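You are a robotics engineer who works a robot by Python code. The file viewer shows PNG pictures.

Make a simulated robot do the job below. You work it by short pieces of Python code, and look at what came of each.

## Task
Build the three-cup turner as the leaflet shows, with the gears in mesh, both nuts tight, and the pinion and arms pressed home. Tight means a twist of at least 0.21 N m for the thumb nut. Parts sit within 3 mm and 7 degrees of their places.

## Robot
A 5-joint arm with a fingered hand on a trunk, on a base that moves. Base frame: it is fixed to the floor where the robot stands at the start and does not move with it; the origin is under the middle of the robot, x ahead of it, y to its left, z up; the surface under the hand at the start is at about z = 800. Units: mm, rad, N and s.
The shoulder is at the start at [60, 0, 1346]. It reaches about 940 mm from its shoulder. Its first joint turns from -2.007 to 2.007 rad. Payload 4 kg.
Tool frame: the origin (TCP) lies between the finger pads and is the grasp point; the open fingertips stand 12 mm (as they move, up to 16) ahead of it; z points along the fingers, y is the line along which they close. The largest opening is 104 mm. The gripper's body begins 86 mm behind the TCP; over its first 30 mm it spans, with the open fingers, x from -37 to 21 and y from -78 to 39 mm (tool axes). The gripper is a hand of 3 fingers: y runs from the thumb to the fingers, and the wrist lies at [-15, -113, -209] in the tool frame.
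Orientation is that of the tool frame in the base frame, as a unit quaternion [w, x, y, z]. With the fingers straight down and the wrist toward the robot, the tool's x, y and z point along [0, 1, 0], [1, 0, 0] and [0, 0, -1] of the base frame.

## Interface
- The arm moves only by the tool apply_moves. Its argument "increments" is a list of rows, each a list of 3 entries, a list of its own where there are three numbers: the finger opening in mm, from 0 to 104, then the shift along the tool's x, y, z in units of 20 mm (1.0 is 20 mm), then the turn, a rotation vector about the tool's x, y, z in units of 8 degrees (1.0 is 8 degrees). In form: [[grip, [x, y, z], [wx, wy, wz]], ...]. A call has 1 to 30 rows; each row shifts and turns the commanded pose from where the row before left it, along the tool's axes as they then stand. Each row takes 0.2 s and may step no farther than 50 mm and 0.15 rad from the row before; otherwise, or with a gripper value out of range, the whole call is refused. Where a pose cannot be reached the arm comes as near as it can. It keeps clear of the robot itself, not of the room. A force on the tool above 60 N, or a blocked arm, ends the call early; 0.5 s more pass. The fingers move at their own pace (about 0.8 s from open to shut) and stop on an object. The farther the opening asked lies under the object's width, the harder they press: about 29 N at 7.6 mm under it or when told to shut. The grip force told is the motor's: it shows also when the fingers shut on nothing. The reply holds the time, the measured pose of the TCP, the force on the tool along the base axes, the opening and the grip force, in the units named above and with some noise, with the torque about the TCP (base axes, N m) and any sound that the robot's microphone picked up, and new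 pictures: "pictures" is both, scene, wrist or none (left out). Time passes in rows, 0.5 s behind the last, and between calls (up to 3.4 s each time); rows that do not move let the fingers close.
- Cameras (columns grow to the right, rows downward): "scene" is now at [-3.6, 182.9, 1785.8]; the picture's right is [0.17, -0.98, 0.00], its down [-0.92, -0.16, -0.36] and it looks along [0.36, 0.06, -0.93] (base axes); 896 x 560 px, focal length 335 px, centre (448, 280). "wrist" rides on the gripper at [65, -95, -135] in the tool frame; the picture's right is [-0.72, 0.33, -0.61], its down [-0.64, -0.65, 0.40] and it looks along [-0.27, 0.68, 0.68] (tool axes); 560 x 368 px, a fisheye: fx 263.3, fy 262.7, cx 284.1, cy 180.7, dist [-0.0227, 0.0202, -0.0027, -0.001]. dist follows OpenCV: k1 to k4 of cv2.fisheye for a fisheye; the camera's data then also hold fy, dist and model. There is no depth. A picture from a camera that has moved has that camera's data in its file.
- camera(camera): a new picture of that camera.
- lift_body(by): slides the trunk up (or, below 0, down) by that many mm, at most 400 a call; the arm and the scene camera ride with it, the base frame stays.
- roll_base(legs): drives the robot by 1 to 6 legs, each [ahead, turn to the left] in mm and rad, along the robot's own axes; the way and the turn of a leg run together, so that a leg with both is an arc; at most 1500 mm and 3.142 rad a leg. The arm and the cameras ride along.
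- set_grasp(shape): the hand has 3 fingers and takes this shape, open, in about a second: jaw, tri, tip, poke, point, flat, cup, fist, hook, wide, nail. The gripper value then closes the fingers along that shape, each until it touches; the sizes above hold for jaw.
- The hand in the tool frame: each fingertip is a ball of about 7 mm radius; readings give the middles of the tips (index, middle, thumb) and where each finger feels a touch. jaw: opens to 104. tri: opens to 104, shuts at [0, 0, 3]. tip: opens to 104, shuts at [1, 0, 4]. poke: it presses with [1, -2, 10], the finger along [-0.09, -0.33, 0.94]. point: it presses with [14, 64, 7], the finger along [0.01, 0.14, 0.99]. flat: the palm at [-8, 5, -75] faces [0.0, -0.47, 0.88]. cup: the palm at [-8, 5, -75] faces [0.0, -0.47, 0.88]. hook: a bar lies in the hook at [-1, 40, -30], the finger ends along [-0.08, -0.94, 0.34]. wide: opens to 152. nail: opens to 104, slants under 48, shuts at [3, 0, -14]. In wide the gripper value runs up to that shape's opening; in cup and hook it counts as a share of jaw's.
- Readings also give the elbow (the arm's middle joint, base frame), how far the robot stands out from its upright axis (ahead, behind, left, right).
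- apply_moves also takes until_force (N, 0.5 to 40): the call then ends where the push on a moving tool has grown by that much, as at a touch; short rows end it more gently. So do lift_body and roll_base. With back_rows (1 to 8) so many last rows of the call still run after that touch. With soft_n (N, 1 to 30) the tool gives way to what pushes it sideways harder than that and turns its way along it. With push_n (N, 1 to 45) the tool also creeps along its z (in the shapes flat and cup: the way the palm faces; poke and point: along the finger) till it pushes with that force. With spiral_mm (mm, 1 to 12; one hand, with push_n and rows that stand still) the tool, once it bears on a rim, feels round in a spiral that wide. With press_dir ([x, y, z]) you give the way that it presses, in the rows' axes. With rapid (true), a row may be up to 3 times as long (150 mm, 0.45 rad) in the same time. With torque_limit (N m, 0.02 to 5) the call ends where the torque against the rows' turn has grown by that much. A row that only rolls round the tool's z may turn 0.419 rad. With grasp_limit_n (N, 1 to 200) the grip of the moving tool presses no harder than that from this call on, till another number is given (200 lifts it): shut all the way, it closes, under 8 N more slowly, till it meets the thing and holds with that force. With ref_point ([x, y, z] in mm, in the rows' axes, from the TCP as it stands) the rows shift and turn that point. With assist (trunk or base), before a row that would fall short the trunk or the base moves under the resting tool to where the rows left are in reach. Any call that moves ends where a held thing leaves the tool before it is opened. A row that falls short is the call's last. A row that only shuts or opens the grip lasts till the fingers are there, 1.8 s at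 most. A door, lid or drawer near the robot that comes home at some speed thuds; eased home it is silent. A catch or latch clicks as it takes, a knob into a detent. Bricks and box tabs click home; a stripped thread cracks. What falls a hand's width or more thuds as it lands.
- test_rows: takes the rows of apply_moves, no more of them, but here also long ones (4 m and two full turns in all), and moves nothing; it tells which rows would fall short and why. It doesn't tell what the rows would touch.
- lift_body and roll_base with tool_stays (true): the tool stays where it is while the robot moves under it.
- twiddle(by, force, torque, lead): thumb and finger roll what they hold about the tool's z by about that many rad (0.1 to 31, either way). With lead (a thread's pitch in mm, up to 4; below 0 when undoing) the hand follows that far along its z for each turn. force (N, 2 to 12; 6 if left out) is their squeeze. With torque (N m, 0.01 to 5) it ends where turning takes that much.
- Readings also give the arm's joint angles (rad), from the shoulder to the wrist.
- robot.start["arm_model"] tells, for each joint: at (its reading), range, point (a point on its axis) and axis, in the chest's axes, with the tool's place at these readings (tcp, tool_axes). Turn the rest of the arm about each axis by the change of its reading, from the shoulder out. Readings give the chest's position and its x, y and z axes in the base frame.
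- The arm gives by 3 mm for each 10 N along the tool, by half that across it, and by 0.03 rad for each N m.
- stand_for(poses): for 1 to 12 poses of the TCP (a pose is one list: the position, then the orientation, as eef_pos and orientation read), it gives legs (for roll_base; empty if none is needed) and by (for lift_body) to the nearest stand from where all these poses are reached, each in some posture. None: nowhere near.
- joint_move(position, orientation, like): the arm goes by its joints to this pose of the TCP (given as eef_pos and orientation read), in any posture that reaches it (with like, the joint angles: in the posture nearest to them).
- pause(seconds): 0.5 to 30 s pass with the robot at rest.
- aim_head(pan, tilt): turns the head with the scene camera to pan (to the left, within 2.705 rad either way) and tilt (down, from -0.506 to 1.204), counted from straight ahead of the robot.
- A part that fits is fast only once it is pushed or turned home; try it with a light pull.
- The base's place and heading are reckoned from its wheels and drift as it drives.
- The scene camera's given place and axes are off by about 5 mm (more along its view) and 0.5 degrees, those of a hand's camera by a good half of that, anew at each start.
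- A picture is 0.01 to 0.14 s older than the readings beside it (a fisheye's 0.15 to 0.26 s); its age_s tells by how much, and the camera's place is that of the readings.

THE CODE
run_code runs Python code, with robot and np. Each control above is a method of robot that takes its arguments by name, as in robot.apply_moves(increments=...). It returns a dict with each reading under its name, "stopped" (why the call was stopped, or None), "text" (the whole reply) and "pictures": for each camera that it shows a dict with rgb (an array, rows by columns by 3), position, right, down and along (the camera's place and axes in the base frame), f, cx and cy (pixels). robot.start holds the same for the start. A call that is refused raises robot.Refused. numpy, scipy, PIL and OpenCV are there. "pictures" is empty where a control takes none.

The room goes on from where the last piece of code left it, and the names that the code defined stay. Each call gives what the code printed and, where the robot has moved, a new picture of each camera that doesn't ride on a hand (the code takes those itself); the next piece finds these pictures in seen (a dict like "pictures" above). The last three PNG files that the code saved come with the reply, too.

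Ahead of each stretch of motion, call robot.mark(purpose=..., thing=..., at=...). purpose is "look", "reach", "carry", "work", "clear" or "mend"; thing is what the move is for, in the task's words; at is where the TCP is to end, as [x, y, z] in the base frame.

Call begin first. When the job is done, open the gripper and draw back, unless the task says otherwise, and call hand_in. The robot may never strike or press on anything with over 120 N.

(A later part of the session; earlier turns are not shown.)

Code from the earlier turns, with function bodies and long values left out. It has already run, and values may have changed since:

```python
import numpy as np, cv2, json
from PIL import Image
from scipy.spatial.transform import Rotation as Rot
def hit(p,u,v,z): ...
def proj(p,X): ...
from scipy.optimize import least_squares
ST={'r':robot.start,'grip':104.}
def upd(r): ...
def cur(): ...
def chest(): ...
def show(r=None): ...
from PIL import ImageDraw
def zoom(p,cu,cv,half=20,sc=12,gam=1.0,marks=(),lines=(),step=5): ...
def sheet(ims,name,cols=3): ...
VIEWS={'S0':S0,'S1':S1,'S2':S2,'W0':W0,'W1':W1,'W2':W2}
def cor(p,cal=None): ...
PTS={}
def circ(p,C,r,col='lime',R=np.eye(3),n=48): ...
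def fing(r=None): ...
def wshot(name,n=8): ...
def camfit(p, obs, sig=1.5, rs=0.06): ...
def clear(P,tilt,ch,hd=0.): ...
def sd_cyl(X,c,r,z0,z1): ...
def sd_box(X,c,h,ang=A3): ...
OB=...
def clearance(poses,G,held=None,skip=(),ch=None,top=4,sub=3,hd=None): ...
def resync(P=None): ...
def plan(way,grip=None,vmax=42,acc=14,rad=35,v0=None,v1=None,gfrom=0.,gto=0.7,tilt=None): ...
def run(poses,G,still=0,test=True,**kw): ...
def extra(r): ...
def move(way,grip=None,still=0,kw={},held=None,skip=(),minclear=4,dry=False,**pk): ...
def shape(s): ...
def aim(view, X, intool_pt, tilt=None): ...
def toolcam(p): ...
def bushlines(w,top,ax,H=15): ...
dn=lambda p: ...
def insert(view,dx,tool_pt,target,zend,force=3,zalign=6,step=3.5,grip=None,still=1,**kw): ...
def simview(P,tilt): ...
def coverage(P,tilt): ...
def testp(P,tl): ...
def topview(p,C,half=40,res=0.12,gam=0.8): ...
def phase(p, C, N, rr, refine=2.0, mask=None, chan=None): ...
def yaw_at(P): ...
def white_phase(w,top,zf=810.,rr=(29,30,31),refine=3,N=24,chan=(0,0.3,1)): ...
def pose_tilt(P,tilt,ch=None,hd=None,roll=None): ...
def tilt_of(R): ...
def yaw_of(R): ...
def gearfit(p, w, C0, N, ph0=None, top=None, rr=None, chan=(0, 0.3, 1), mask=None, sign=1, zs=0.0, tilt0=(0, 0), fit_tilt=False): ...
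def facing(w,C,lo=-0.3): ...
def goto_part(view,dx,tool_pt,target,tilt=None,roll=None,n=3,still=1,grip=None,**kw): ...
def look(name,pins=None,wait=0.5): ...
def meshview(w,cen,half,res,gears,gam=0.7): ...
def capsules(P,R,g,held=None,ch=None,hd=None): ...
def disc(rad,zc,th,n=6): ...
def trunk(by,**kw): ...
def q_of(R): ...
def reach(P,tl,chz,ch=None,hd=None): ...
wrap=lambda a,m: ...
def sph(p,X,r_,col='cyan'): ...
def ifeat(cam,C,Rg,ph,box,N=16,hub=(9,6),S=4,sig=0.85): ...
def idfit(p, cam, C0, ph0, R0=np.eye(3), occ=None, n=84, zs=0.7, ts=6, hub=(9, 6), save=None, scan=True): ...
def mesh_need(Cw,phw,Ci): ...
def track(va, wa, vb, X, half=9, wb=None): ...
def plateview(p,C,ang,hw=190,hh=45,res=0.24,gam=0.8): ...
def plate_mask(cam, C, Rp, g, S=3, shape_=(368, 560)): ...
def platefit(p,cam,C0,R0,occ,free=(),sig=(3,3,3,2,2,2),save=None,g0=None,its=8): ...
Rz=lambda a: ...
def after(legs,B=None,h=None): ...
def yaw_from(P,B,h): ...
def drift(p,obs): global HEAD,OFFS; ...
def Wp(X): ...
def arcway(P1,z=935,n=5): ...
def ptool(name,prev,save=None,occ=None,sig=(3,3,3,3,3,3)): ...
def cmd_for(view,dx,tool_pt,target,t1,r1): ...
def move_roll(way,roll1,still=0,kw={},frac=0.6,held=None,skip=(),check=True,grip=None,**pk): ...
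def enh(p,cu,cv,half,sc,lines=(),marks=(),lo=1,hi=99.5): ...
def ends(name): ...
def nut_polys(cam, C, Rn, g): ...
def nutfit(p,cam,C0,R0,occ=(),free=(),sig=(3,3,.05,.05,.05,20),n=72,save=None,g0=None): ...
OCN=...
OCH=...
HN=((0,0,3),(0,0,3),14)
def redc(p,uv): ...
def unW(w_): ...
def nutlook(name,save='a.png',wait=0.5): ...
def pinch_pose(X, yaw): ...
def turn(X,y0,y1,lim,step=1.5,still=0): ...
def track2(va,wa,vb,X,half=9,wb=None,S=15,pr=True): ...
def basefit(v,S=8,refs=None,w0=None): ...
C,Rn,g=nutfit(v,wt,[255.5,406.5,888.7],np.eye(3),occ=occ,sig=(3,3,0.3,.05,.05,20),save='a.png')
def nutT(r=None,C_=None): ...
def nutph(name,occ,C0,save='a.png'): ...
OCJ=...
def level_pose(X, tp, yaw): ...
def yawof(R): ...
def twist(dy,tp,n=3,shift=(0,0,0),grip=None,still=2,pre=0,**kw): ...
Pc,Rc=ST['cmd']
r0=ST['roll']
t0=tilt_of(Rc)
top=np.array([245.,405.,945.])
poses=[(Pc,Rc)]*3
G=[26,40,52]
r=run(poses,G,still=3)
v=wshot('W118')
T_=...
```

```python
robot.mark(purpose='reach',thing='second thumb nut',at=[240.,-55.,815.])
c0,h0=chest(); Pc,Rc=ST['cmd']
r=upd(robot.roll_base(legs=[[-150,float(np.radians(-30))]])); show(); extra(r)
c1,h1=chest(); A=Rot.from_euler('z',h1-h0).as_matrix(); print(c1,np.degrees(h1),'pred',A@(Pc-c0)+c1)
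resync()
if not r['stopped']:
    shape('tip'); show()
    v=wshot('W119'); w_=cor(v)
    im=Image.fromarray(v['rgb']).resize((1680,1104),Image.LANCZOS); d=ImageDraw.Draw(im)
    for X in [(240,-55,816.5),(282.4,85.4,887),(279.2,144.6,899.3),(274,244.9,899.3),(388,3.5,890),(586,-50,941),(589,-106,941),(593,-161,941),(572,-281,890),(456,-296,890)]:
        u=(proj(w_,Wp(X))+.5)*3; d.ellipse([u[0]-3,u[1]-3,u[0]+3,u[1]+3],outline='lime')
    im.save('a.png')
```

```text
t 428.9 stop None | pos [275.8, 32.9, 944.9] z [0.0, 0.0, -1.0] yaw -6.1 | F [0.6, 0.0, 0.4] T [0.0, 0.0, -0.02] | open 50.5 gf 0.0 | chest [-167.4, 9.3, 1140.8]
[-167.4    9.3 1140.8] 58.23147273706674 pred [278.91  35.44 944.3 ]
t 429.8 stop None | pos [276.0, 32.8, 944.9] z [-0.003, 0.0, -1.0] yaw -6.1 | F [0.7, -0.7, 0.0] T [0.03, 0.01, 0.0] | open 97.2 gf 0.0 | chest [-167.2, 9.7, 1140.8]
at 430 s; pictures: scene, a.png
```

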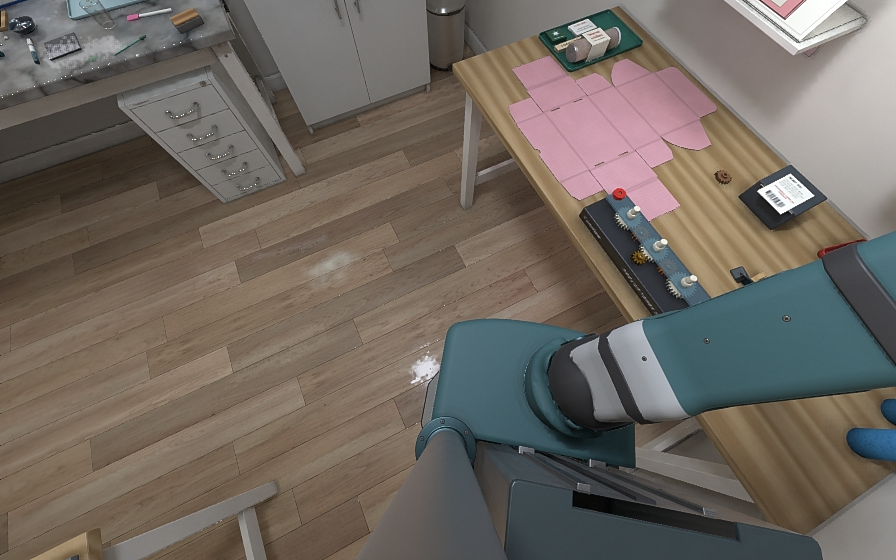

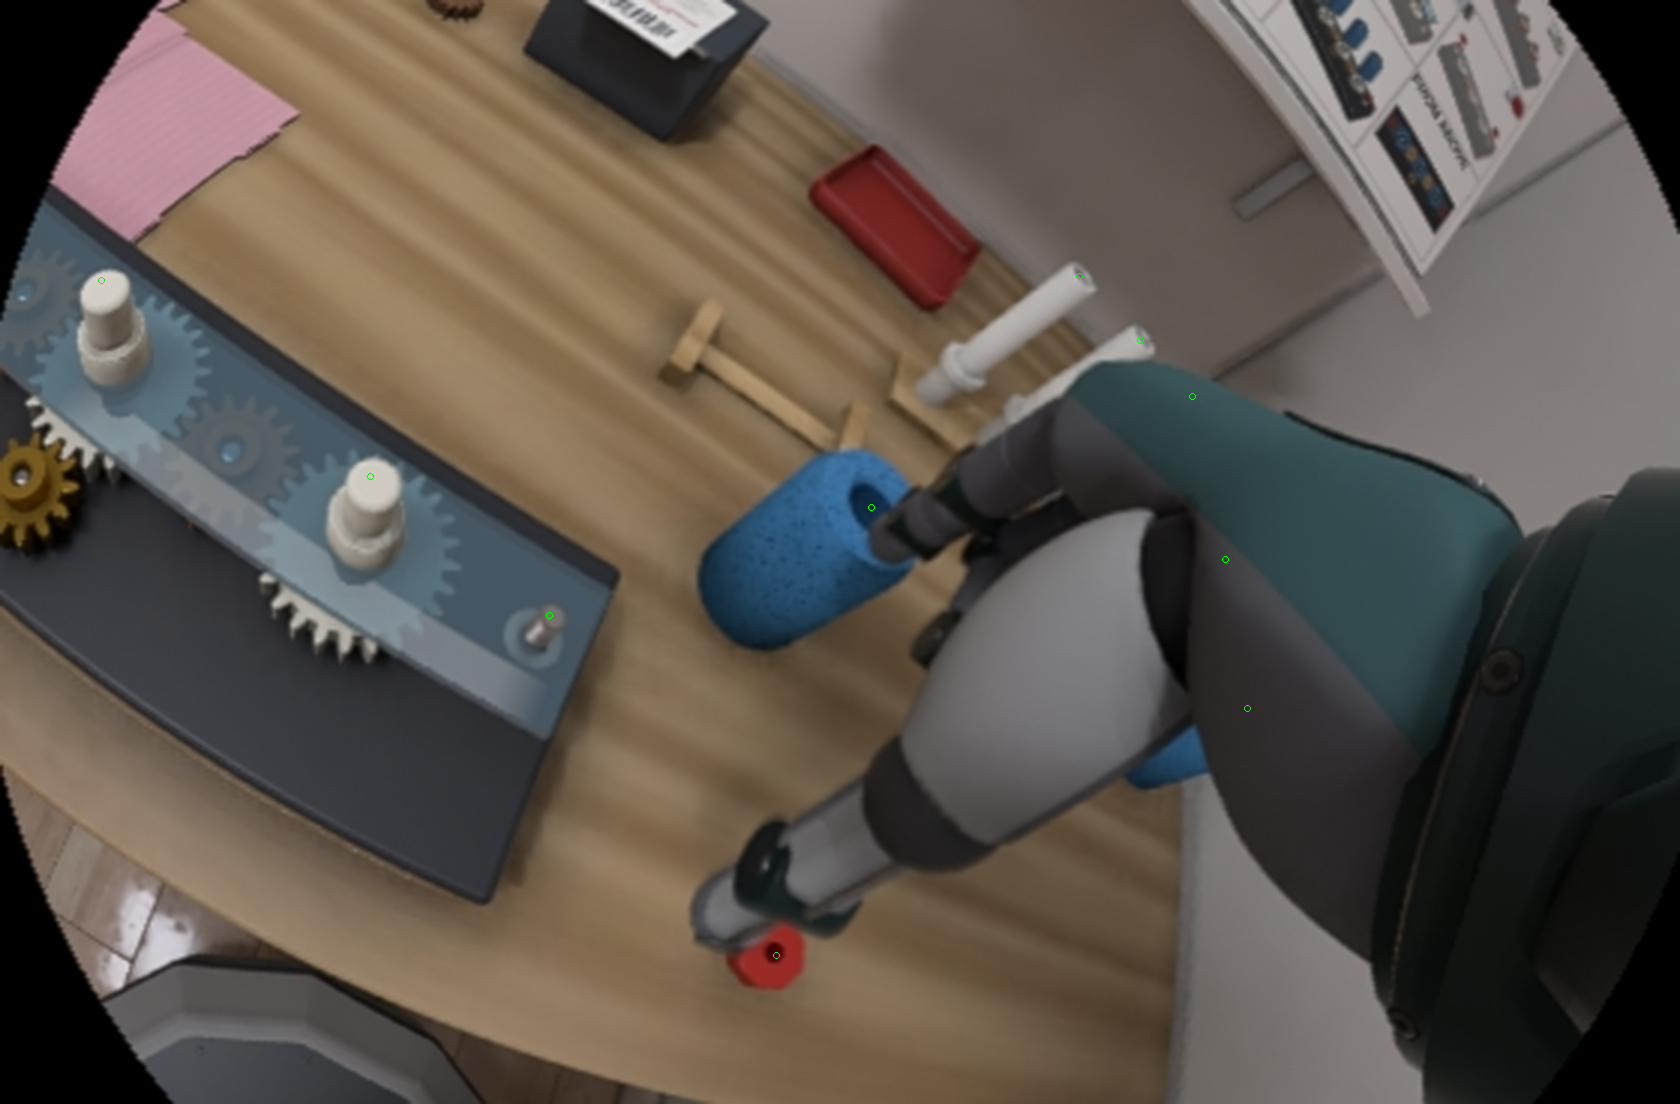

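```python
N2=Wp((240.3,-55.1,816.5)); print(N2)
r=move([(N2[0]+2,N2[1]+12,885),(N2[0],N2[1],842)],grip=44,still=4,skip=('nut2',))
if not r['stopped']:
    v=wshot('W120'); w_=cor(v); u=proj(w_,N2); print(u)
    C2,Rn2,g=nutfit(v,w_,N2,np.eye(3),occ=[],sig=(3,3,0.3,.05,.05,20),save='a.png')
    zoom(v,270,235,60,8,0.7).save('b.png')
```

```text
[241.8 -51.1 816.5]
clear: [('foam1', (50, 'idx', [267.0, 13.0, 929.0])), ('plate', (73, 'thumb', [271.0, 23.0, 936.0])), ('SR', (78, 'idx', [271.0, 23.0, 936.0])), ('base', (80, 'thumb', [261.0, -1.0, 916.0]))]
t 432.2 stop None | pos [244.2, -52.4, 840.9] z [0.002, 0.001, -1.0] yaw -18.8 | F [0.5, 0.1, 0.2] T [-0.03, -0.01, 0.01] | open 43.6 gf 0.1 | chest [-167.2, 9.6, 1140.8]
[257.16 239.62]
nut [243.2  -50.15 816.57] axis deg [0. 0.] flat normal 15.0 {} rms 8.3
at 432 s; pictures: scene, a.png, b.png
```

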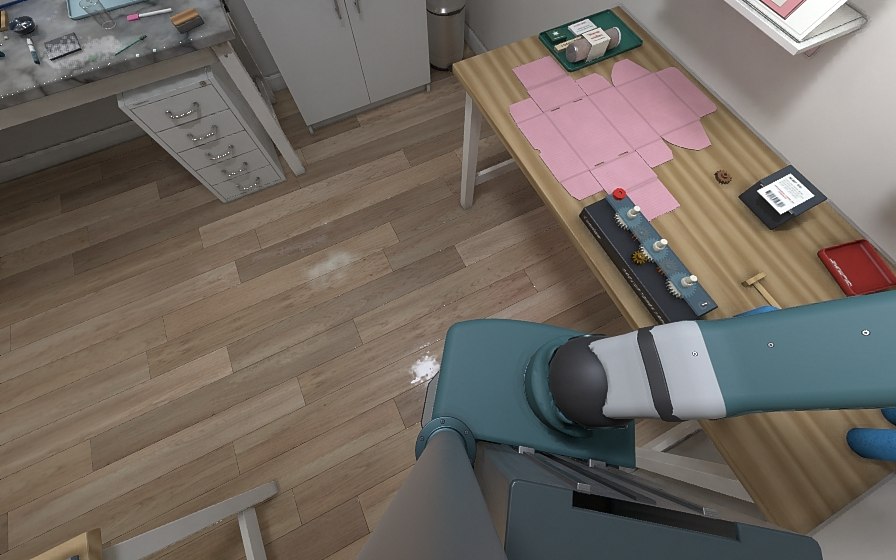

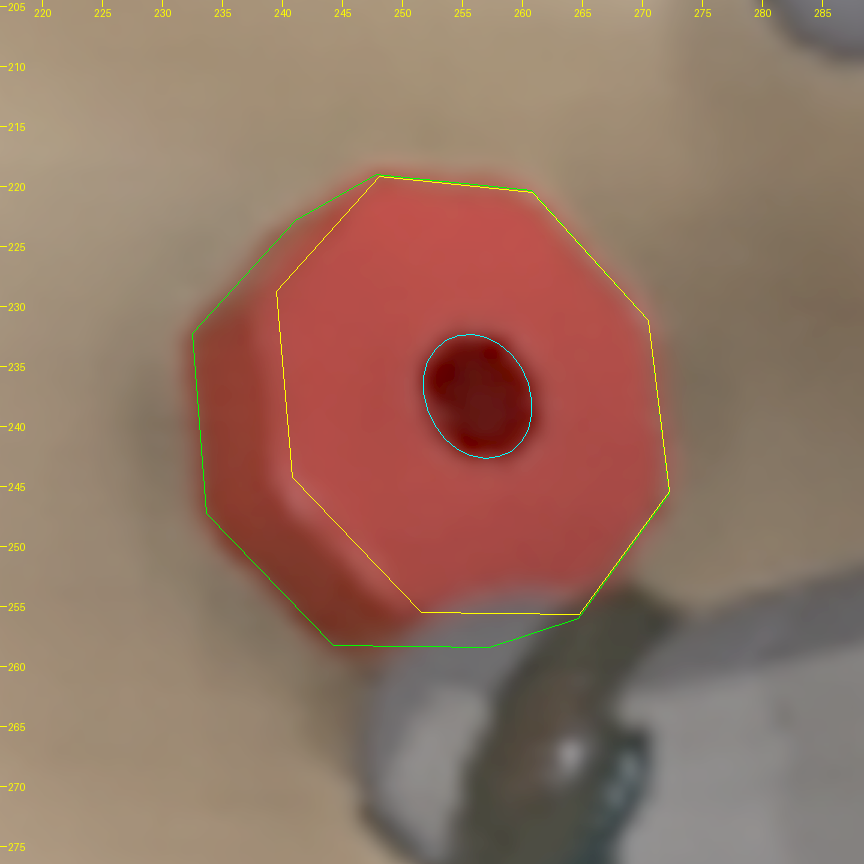

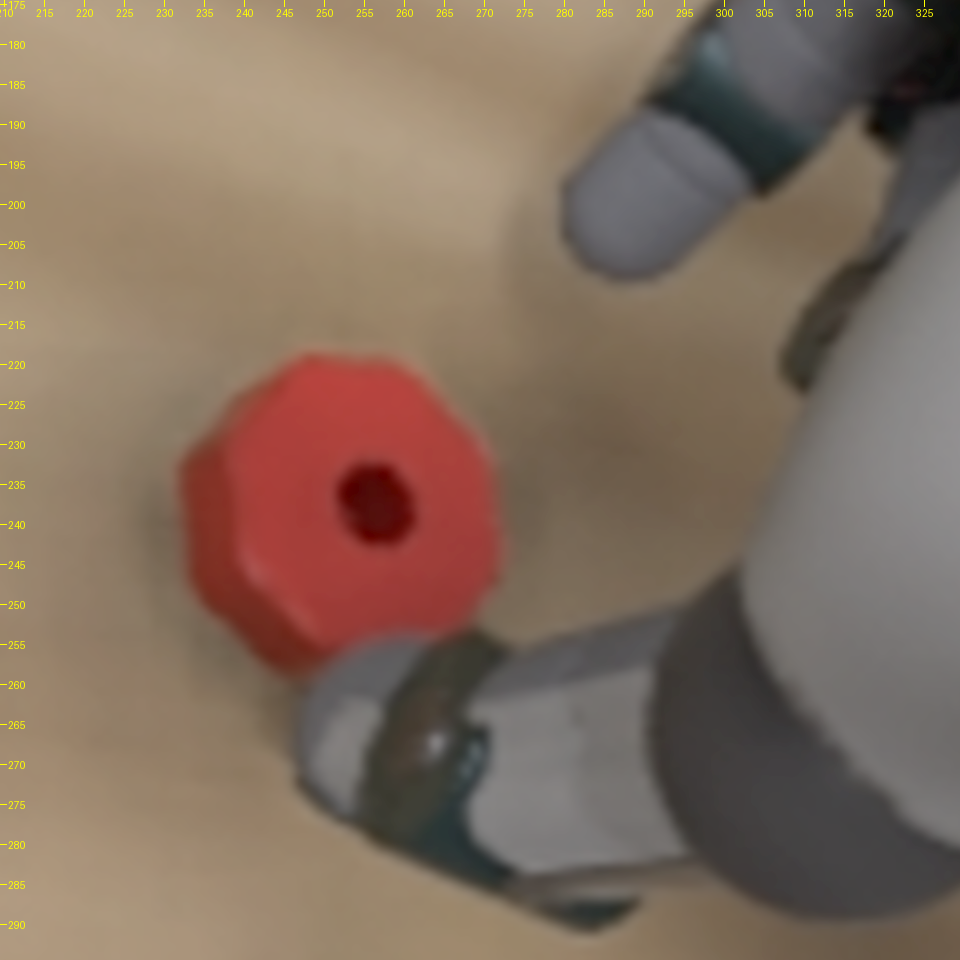

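```python
T=aim(v,[C2[0],C2[1],814.5],(0,-0.3,0)); print(T,ST['cmd'][0])
r=move([(T[0],T[1],T[2]+12),T],grip=40,still=3,skip=('nut2',),minclear=-10,vmax=14,acc=6)
if not r['stopped']:
    v=wshot('W121'); w_=cor(v); fing()
    C3,Rn3,g=nutfit(v,w_,C2,np.eye(3),occ=OCN,sig=(3,3,3,.05,.05,20),save='a.png')
    print('top in tool',v['R'].T@(C3-v['P']))
```

```text
[241.3  -49.16 815.69] [241.8 -51.1 842. ]
clear: [('base', (83, 'thumb2', [241.0, -49.0, 816.0])), ('foam1', (87, 'idx', [241.0, -49.0, 816.0])), ('plate', (102, 'cam', [241.0, -49.0, 816.0])), ('spR', (113, 'palm', [241.0, -49.0, 816.0]))]
t 433.9 stop None | pos [242.2, -50.0, 815.3] z [0.002, 0.004, -1.0] yaw -18.7 | F [-0.2, 0.6, 0.7] T [0.0, 0.01, 0.0] | open 40.5 gf 0.1 | chest [-167.0, 9.8, 1140.8]
tips [[0.7, 26.6, 4.0], [-9.6, -3.9, -46.7], [-0.1, -27.8, 3.3]] touch None meanF [-0.24, -0.44, 0.2]
nut [240.85 -48.34 818.84] axis deg [-0.  0.] flat normal 18.2 {} rms 4.1
top in tool [ 1.01 -1.81 -3.5 ]
at 434 s; pictures: scene, a.png
```

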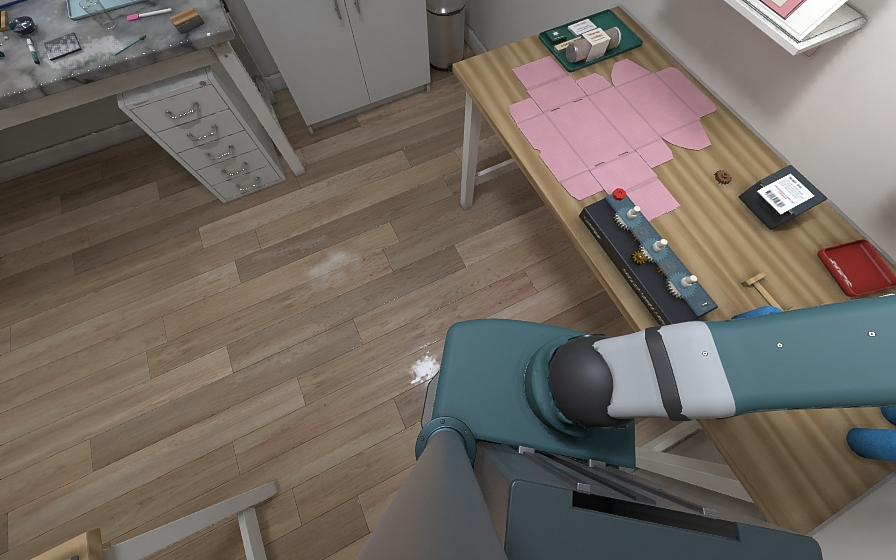

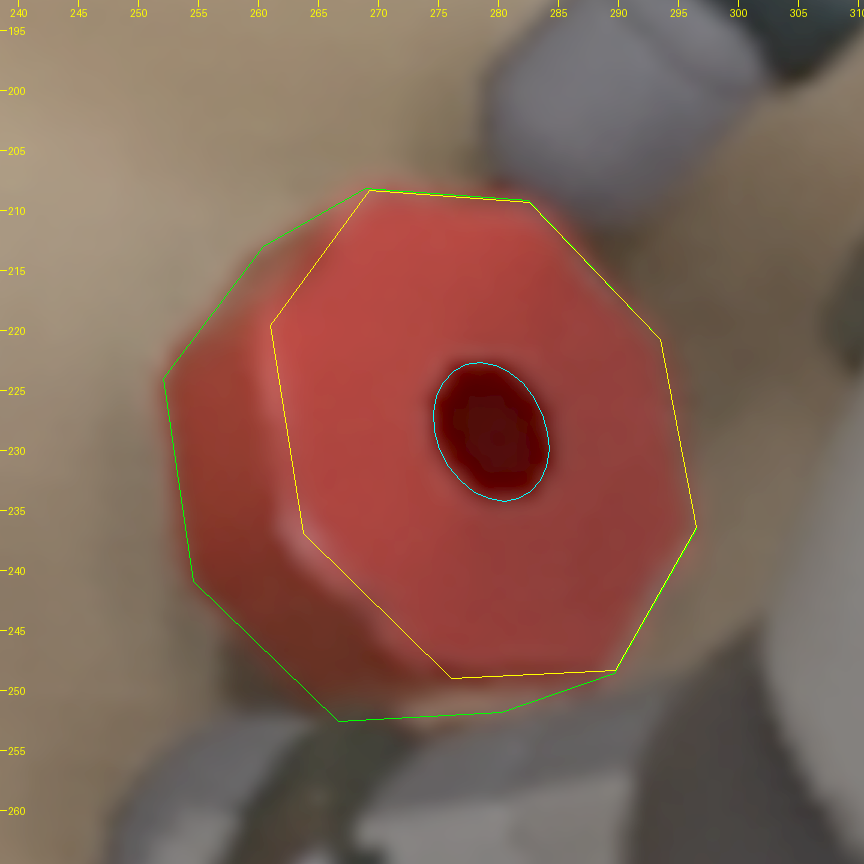

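```python
Pc,Rc=ST['cmd']
r=run([(Pc,Rc)],[0],still=3,grasp_limit_n=5); fing()
OB.pop('nut2',None)
SRc=Wp((282.4,85.4,887)); print(SRc)
if not r['stopped'] and r['opening']>18:
    robot.mark(purpose='carry',thing='second thumb nut',at=[float(SRc[0]),float(SRc[1]),892.])
    r=move([(Pc[0],Pc[1],850),(Pc[0]+12,Pc[1]+45,922),(SRc[0]-1.5,SRc[1],927)],still=4,held=HN,vmax=34,acc=10,rad=40); fing()
    v=wshot('W122'); w_=cor(v)
    zoom(v,262,235,50,10,0.7,lines=[circ(w_,SRc,3),circ(w_,[*SRc[:2],867],9,'red')]).save('b.png')
    Ch,Rh,g=nutfit(v,toolcam(v),[0,-0.3,-1.3],v['R'].T,occ=OCH,sig=(1.5,0.6,1.5,4,4,20),save='a.png')
    Image.fromarray(v['rgb']).resize((1400,920),Image.LANCZOS).save('c.png')
```

```text
t 435.7 stop None | pos [242.2, -49.9, 815.3] z [0.002, 0.004, -1.0] yaw -18.7 | F [-0.4, 0.3, 0.0] T [-0.02, 0.01, -0.01] | open 23.6 gf 5.2 | chest [-167.0, 9.8, 1140.8]
tips [[-0.2, 17.9, 4.2], [-8.5, -4.0, -55.7], [0.0, -20.4, 2.6]] touch [[0.0, 13.8, 4.4], None, [-1.3, -14.6, 3.6]] meanF [-0.26, 0.04, 0.04]
[281.56  90.08 887.  ]
clear: [('SR', (23, 'held', [280.0, 90.0, 927.0])), ('plate', (34, 'held', [275.0, 73.0, 926.0])), ('g3', (41, 'held', [280.0, 90.0, 927.0])), ('spR', (42, 'held', [280.0, 90.0, 927.0]))]
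t 438.6 stop None | pos [281.7, 89.7, 925.5] z [0.004, 0.001, -1.0] yaw 1.8 | F [0.3, -0.2, -0.8] T [0.04, -0.04, -0.01] | open 22.1 gf 4.9 | chest [-166.5, 10.3, 1140.9]
tips [[-0.2, 17.9, 4.2], [-9.5, -2.4, -56.9], [1.2, -19.9, 3.3]] touch [[0.5, 12.8, 4.5], None, [-0.5, -14.9, 3.1]] meanF [-0.06, 0.4, -0.36]
nut [ 0.19 -0.65 -1.55] axis deg [0.7 1.6] flat normal 10.0 {} rms 7.7
at 439 s; pictures: scene, b.png, a.png, c.png
```

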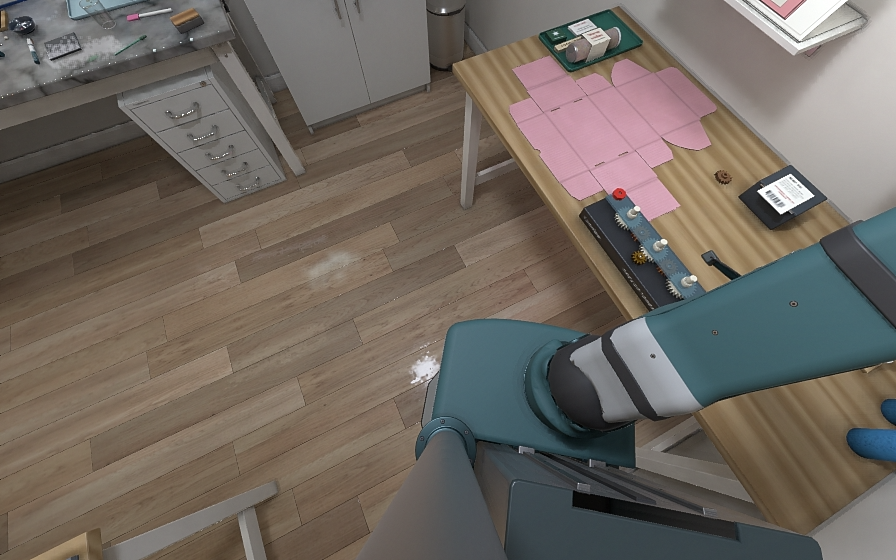

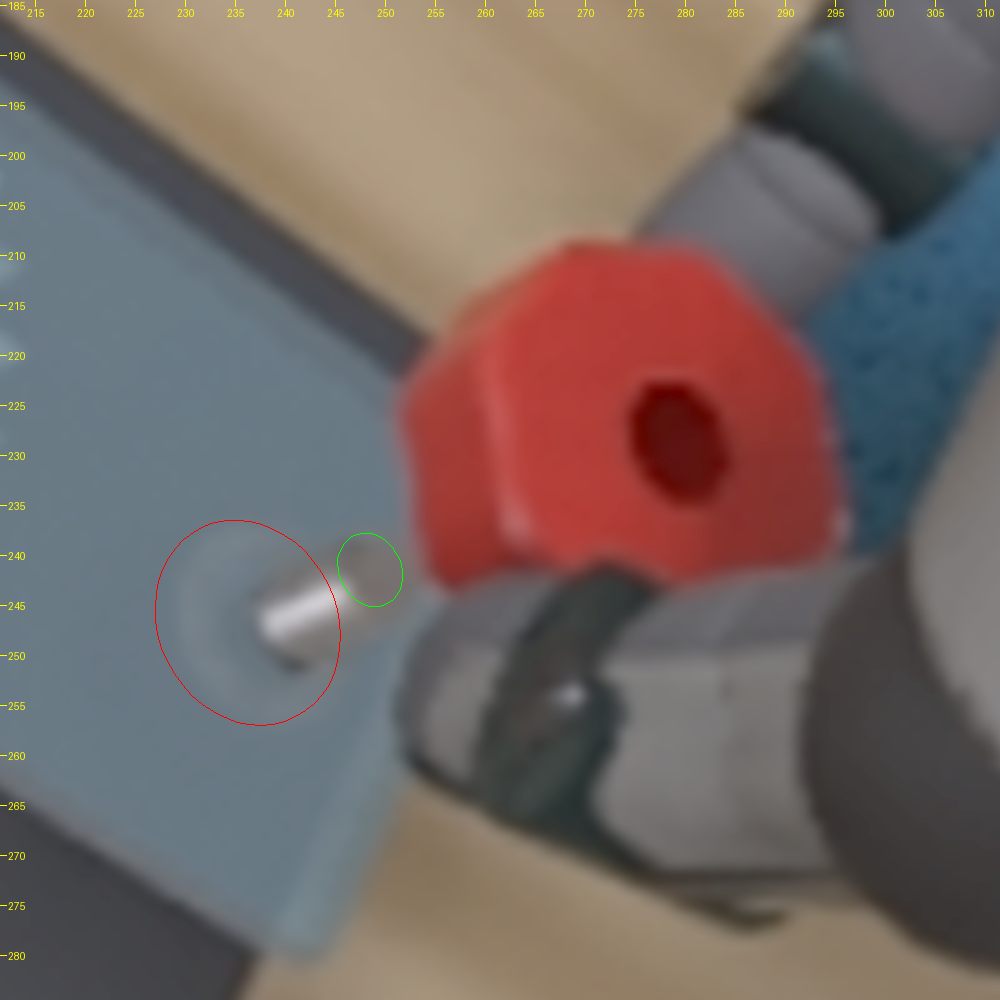

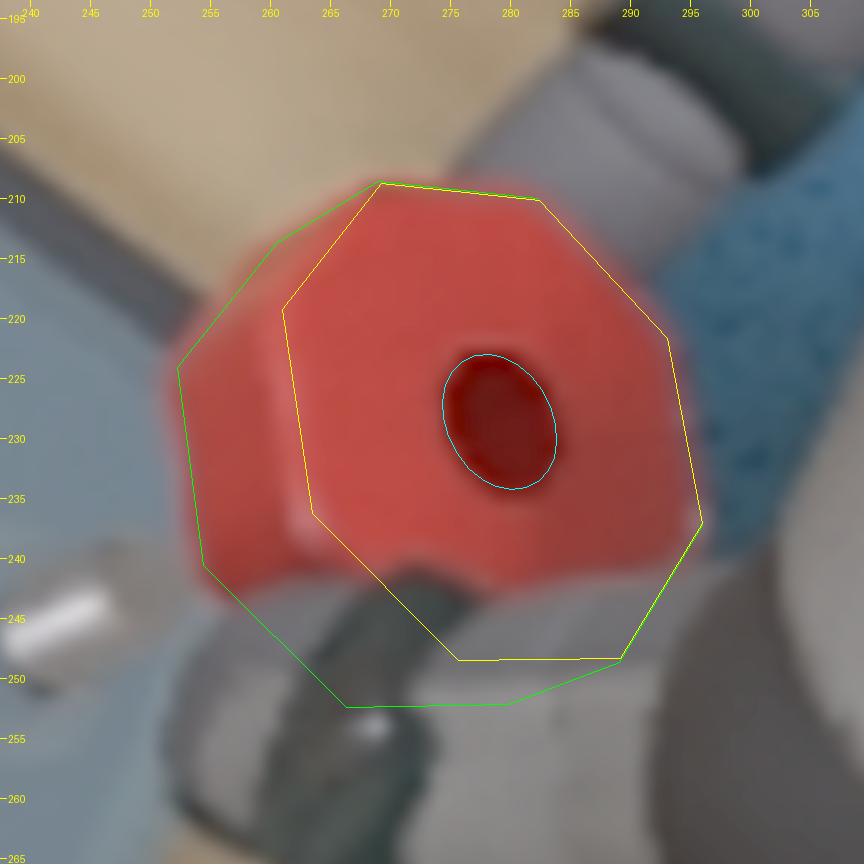

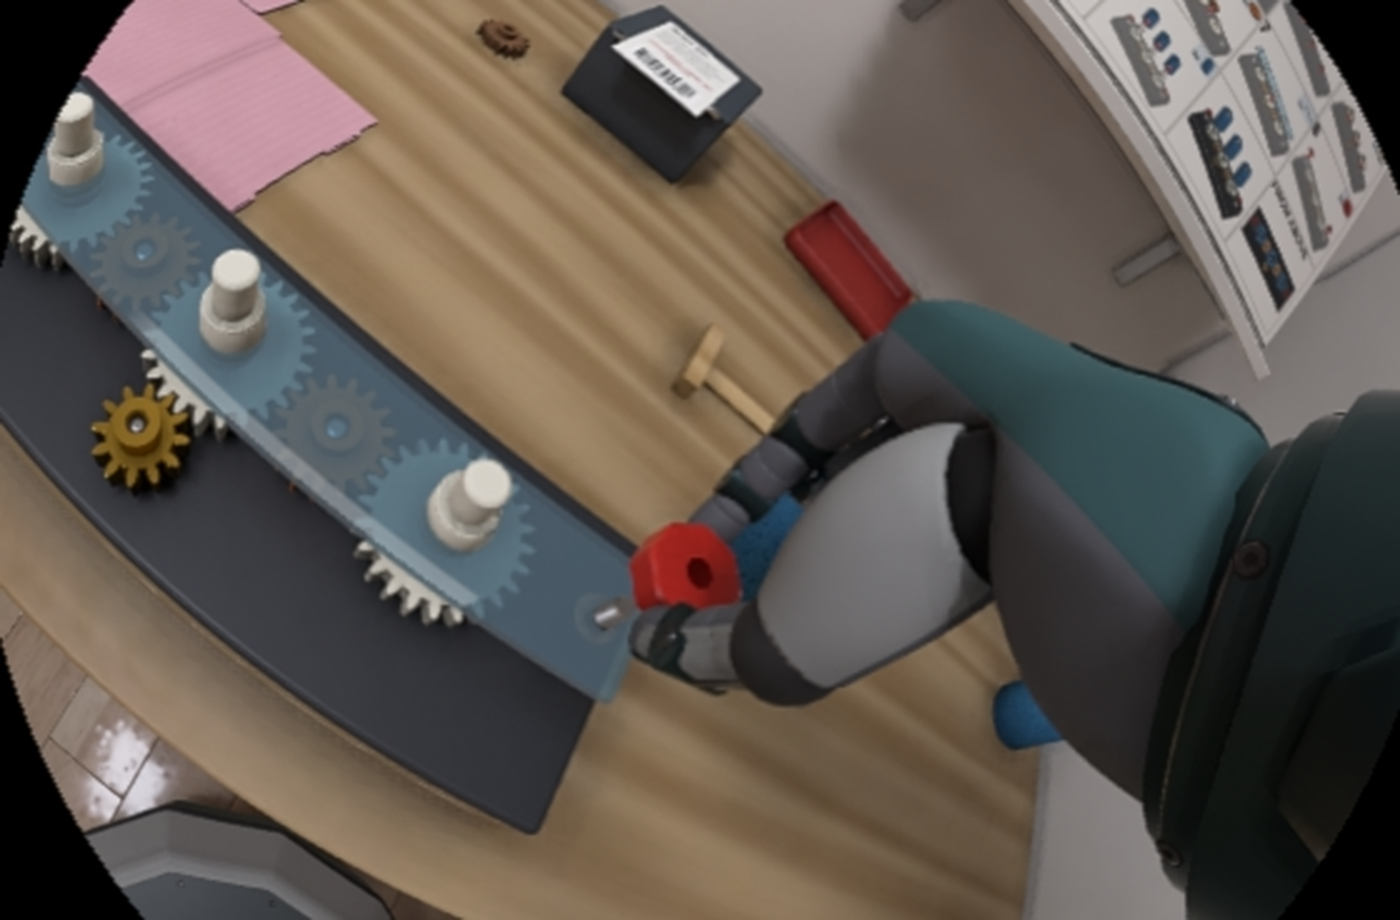

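```python
print(PTS)
v=VIEWS['W122']; w_=cor(v)
KP=dict(P3=(279.2,144.6,899.3),P2=(274.0,244.9,899.3),P1=(268.6,345.1,899.3),I2=(276.55,194.85,863.9),I1=(271.2,295.0,863.9),M=(229.5,242.6,863.1),SR=(282.4,85.4,887))
ims=[]
for k,X in KP.items():
    Xc=Wp(X); u=proj(w_,Xc); ims.append(enh(v,u[0],u[1],14,15,lines=[circ(w_,Xc,6.3 if k[0]=='P' else 3 if k=='SR' else 2)],marks=[u])); print(k,u.round(1))
sheet(ims,'a.png',4)
```

```text
{'pinion': array([599.06, 107.51, 819.7 ]), 'wtop': array([531.33, 278.34, 847.73]), 'brown': array([628.54, 370.23, 814.48]), 'or2': array([735.78, 391.92, 814.88]), 'or1': array([411.86, 127.06, 816.95]), 'plateH': array([487.07, 197.51, 819.1 ]), 'lNL': array([595.21, 278.59, 873.61]), 'lNR': array([600.2 , 201.17, 874.75]), 'lFR': array([715.86, 210.41, 876.82]), 'lFL': array([710.63, 287.95, 875.54]), 'bush1': array([741.76, -98.83, 817.49]), 'bush2': array([ 771.77, -162.31,  817.6 ]), 'arm1': array([585.97, -49.6 , 941.45]), 'SL': array([265.7, 403.9, 887. ]), 'P1': array([268.59, 345.12, 860.77]), 'I1': array([271.18, 294.99, 863.94]), 'P2': array([274. , 244.9, 860.7]), 'I2': array([276.55, 194.85, 863.9 ]), 'M': array([229.55, 242.6 , 863.14]), 'P3': array([279.17, 144.58, 861.28]), 'SLf': array([264.45, 401.69, 849.26]), 'P1f': array([268.1 , 344.39, 849.29]), 'I1c': array([271.18, 295.23, 850.05]), 'Mc': array([229.83, 242.74, 848.24]), 'cNL': array([190.04, 419.63, 843.95]), 'cFL': array([310.01, 423.74, 848.21]), 'SR': array([282.4,  85.4, 887. ])}
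P3 [193.  189.9]
P2 [ 92.4 102.9]
P1 [27.3 37.4]
I2 [131.1 167.8]
I1 [55.4 96.4]
M [ 52.  166.1]
SR [248.6 241.5]
at 439 s; pictures: a.png
```

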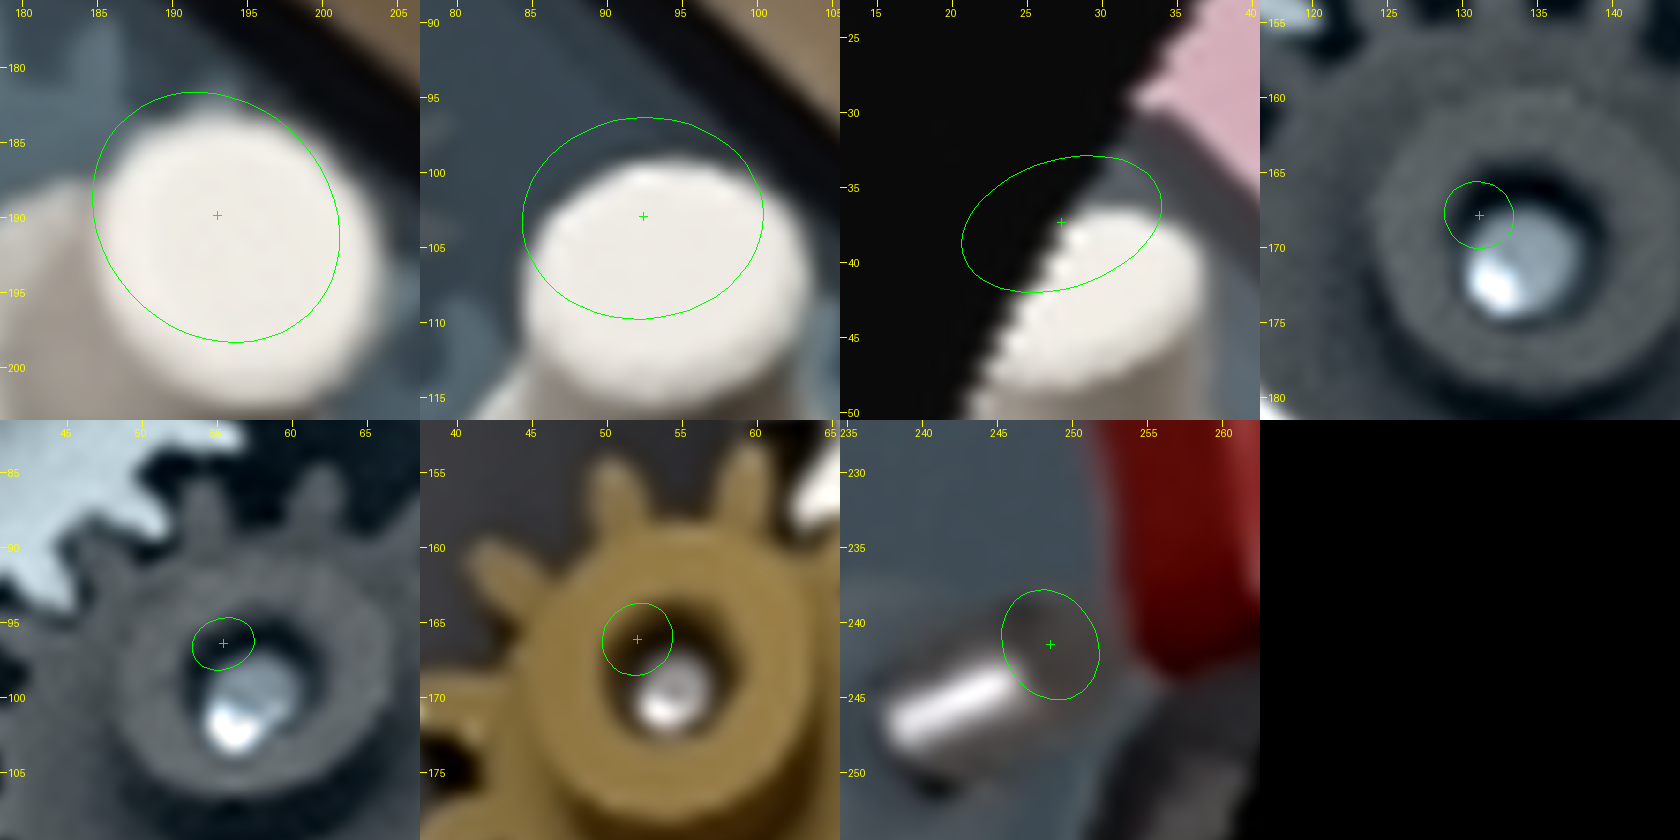

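```python
obsB=[(KP['P3'],(194.6,192.6)),(KP['P2'],(94.0,106.6)),(KP['I2'],(134.5,170.3)),(KP['I1'],(57.8,99.4)),(KP['M'],(54.5,169.4)),(KP['SR'],(249.6,242.2))]
def Bp(X,x): 
    X=np.array(X,float); c=np.array([274,245,0.]); return Wp(c+Rz(x[2])@(X-c)+[x[0],x[1],x[3]])
f=lambda x:np.r_[np.concatenate([(proj(w_,Bp(X,x))-uv)/0.4 for X,uv in obsB]),x[3]/1.5]
s=least_squares(f,np.zeros(4)); XB=s.x; print(XB,(s.fun*0.4).round(1)); SRv=Bp(KP['SR'],XB); print(SRv)
def cyl_lines(w_,C,r_,z0,z1,col='lime'):
    t=np.linspace(0,2*np.pi,60); pts=np.concatenate([np.c_[C[0]+r_*np.cos(t),C[1]+r_*np.sin(t),0*t+z] for z in np.linspace(z0,z1,6)])
    h=cv2.convexHull(proj(w_,pts).astype(np.float32))[:,0]; return ([tuple(k) for k in np.r_[h,h[:1]]],col)
q=dict(v); I=v['rgb'].astype(float); q['rgb']=np.clip(128+(I[...,:1]-I[...,2:]+10)*7+0*I,0,255).astype(np.uint8)
L=[circ(w_,SRv,3),cyl_lines(w_,SRv,4,874.5+XB[3],886+XB[3],'cyan'),circ(w_,[*SRv[:2],867+XB[3]],9,'red')]
sheet([enh(v,243,244,16,24,lines=L,hi=85),zoom(q,243,244,16,24,lines=L)],'a.png',2)
```

```text
[ 0.74 -2.32  0.22 -2.57] [ 0.4 -0.3  0.7 -0.  -1.2  0.1 -0.6  0.2  0.4 -0.2  0.1  0.4 -0.7]
[282.97  87.82 884.43]
at 439 s; pictures: a.png
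```

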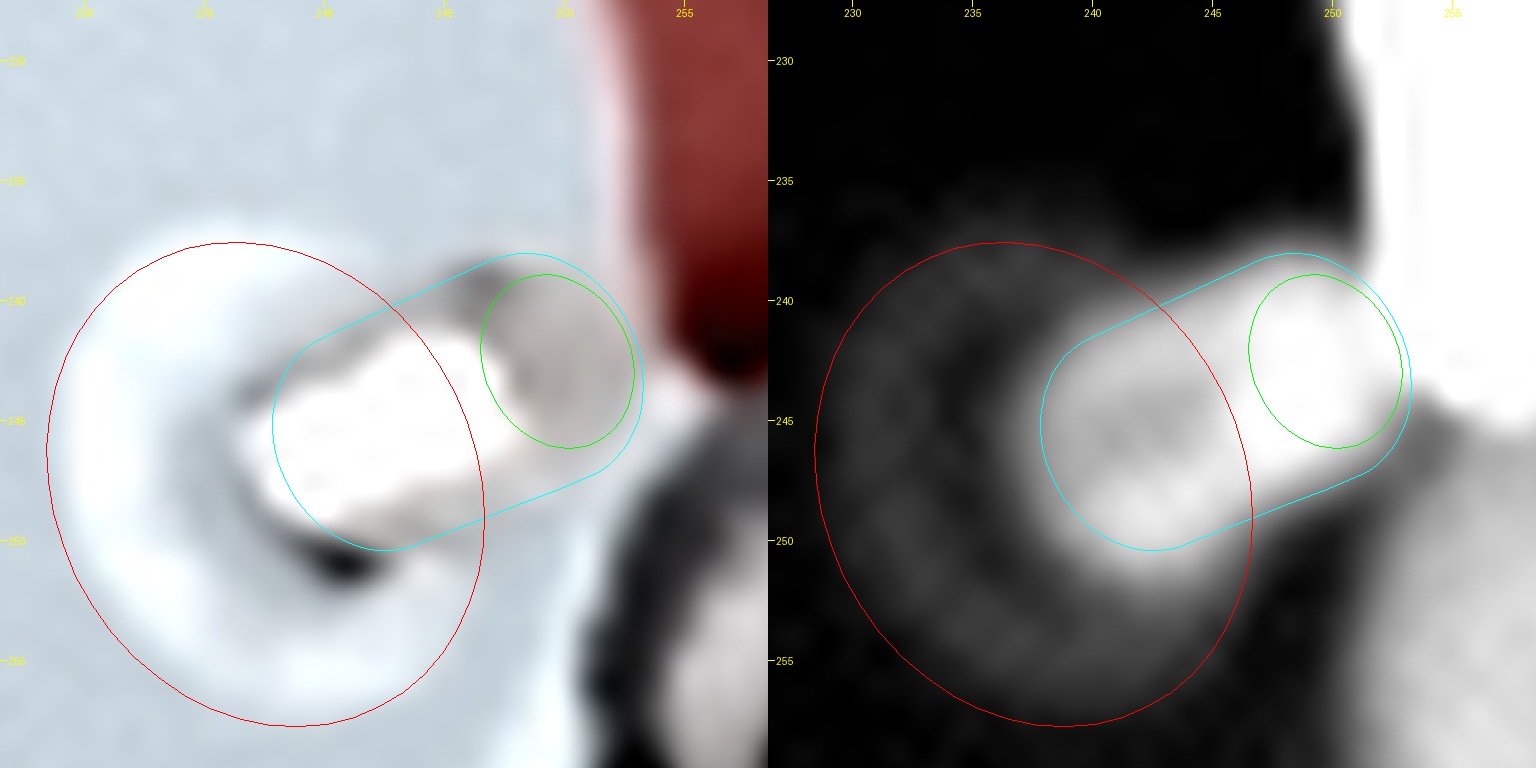

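```python
u=proj(w_,SRv); SRt=hit(w_,u[0],u[1],885.2); print(SRt); BOREN=(0.1,-0.85,14.)
r=goto_part(v,np.zeros(6),BOREN,SRt+[0,0,3.5],n=3,still=4)
if not r['stopped']:
    v2=wshot('W123'); fing()
    wa=w_; refsR=[Bp(KP[k],XB)+[0,0,0.8] for k in ('P3','P2','I2','M')]
    refsR=[hit(wa,*uv,X[2]+SRt[2]-887) for X,uv in (obsB[0],obsB[1],obsB[2],obsB[4])]+[hit(wa,243,279,874.5+SRt[2]-887)]
    o=[track2(v,wa,v2,X,h_,S=4) for X,h_ in zip(refsR,(7,7,8,8,6))]
    w2,dx2=camfit(v2,o,sig=1.5,rs=0.06); Pt=v2['P']+dx2[:3]
    Ch,Rh,g=nutfit(v2,toolcam(v2),[0.1,-0.6,-1.5],v2['R'].T,occ=OCH,sig=(1.5,0.6,1.5,4,4,20))
    print('bore',Pt+v2['R']@np.array(BOREN),'stud',SRt)
    zoom(v2,265,232,40,12,0.7,lines=[circ(w2,SRt,3),cyl_lines(w2,SRt,4,SRt[2]-12.5,SRt[2]-1,'cyan'),circ(w2,SRt-[0,0,20],9,'red')]).save('a.png')
```

```text
[282.52  88.11 885.2 ]
t 440.1 stop None | pos [282.2, 87.5, 904.7] z [0.006, -0.003, -1.0] yaw 1.6 | F [0.1, 0.4, 0.1] T [-0.01, 0.0, 0.02] | open 22.6 gf 5.6 | chest [-166.5, 10.3, 1140.9]
tips [[-0.2, 17.9, 4.2], [-9.5, -2.4, -56.9], [0.1, -20.1, 2.8]] touch [[0.4, 14.3, 4.0], None, [0.6, -13.9, 2.3]] meanF [0.43, 0.14, -0.07]
track [278. 147. 898.] [-0.2 -0.2] 0.98
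track [270. 247. 898.] [-0.2  0. ] 0.99
track [275. 196. 862.] [0. 0.] 0.98
track [226. 244. 861.] [-0.2  0.2] 0.97
track [258.  74. 873.] [-1.   0.8] 0.95
cam shift [ 0.19 -0.02  0.34 -0.08 -0.    0.07] res px [-0.5 -0.1  0.   0.  -0.3  0.2  0.2  0.   0.7 -0.2]
nut [ 0.36 -0.94 -2.26] axis deg [1.4 2.7] flat normal 7.9 {} rms 8.9
bore [281.52  87.49 891.08] stud [282.52  88.11 885.2 ]
at 440 s; pictures: scene, a.png
```

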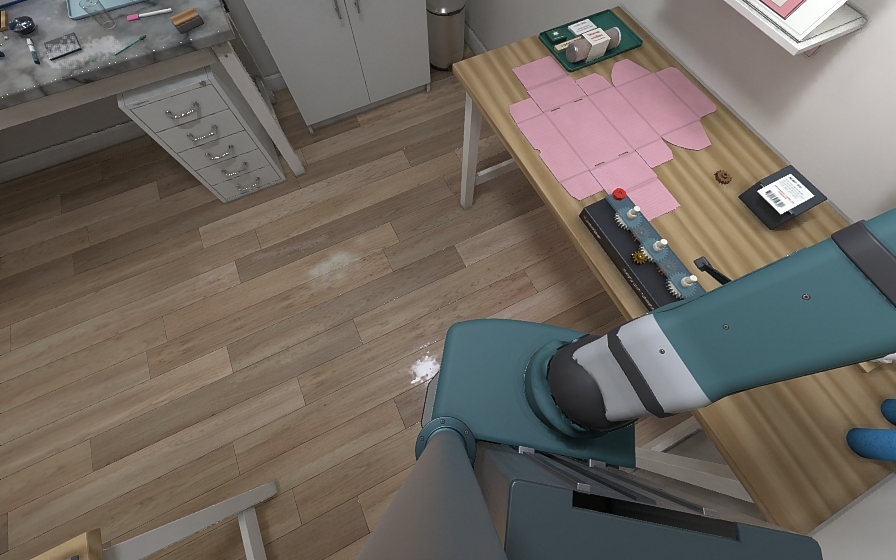

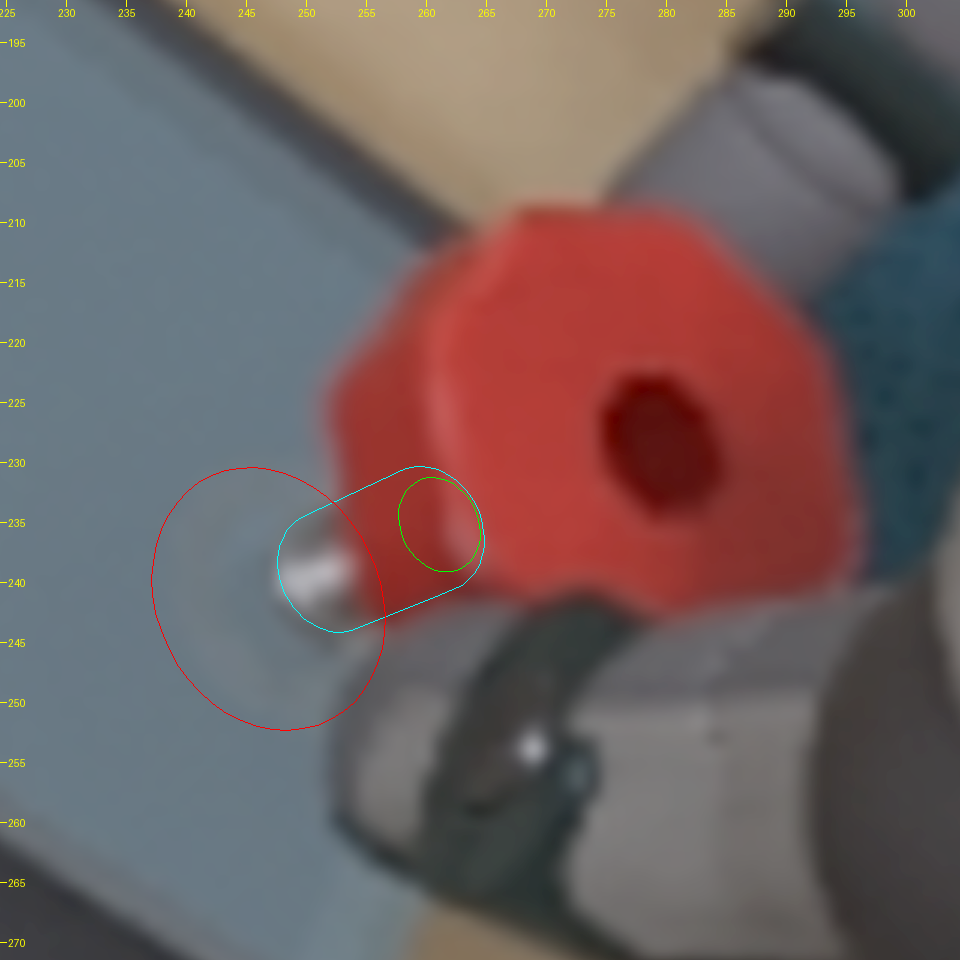

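```python
r=insert(v2,dx2,BOREN,SRt,877.,force=3,zalign=2,step=3.0,still=3); fing()
v3=wshot('W124')
o=[track2(v,wa,v3,X,h_,S=4) for X,h_ in zip(refsR[:4],(7,7,8,8,6))]
w3,dx3=camfit(v3,o,sig=1.5,rs=0.06); Pt=v3['P']+dx3[:3]
Ch,Rh,g=nutfit(v3,toolcam(v3),[0.1,-0.6,-1.5],v3['R'].T,occ=OCH,sig=(1.5,0.6,1.5,6,6,20))
print('TCP',Pt,'top',Pt+v3['R']@Ch,'stud',SRt)
zoom(v3,268,232,40,12,0.7,lines=[circ(w3,SRt,3),cyl_lines(w3,SRt,4,SRt[2]-12.5,SRt[2]-1,'cyan'),circ(w3,SRt-[0,0,20],9,'red')]).save('a.png')
```

```text
bore [281.52  87.49 891.08] delta [ 1.    0.62 -5.88]
t 441.9 stop stopped in row 7: the force on the tool changed by as much as was asked; the commanded pose now lies on the row's line, as far along as the tool got | pos [282.1, 88.2, 891.3] z [0.004, -0.001, -1.0] yaw 1.6 | F [-1.2, 0.5, 0.7] T [0.03, 0.01, 0.0] | open 22.8 gf 4.9 | chest [-166.6, 10.4, 1140.9]
   >> stopped in row 7: the force on the tool changed by as much as was asked; the commanded pose now lies on the row's line, as far along as the tool got
tips [[-0.2, 17.9, 4.2], [-9.5, -2.4, -56.9], [0.6, -21.2, 3.8]] touch [[1.2, 13.5, 4.0], None, [0.9, -14.8, 3.0]] meanF [-0.79, -0.17, 3.07]
track [278. 147. 898.] [-1.2 -0.2] 0.97
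track [270. 247. 898.] [-1.2  0. ] 0.98
track [275. 196. 862.] [-1.  0.] 0.98
track [226. 244. 861.] [-1.2  0.2] 0.97
cam shift [ 1.31  0.13 -0.26 -0.01 -0.    0.01] res px [-0.  -0.2  0.  -0.1 -0.1  0.2  0.1  0.2]
nut [ 0.41 -1.43 -2.68] axis deg [2.3 3. ] flat normal 7.8 {} rms 6.5
TCP [283.51  88.3  891.11] top [282.05  88.67 893.78] stud [282.52  88.11 885.2 ]
at 442 s; pictures: scene, a.png
```

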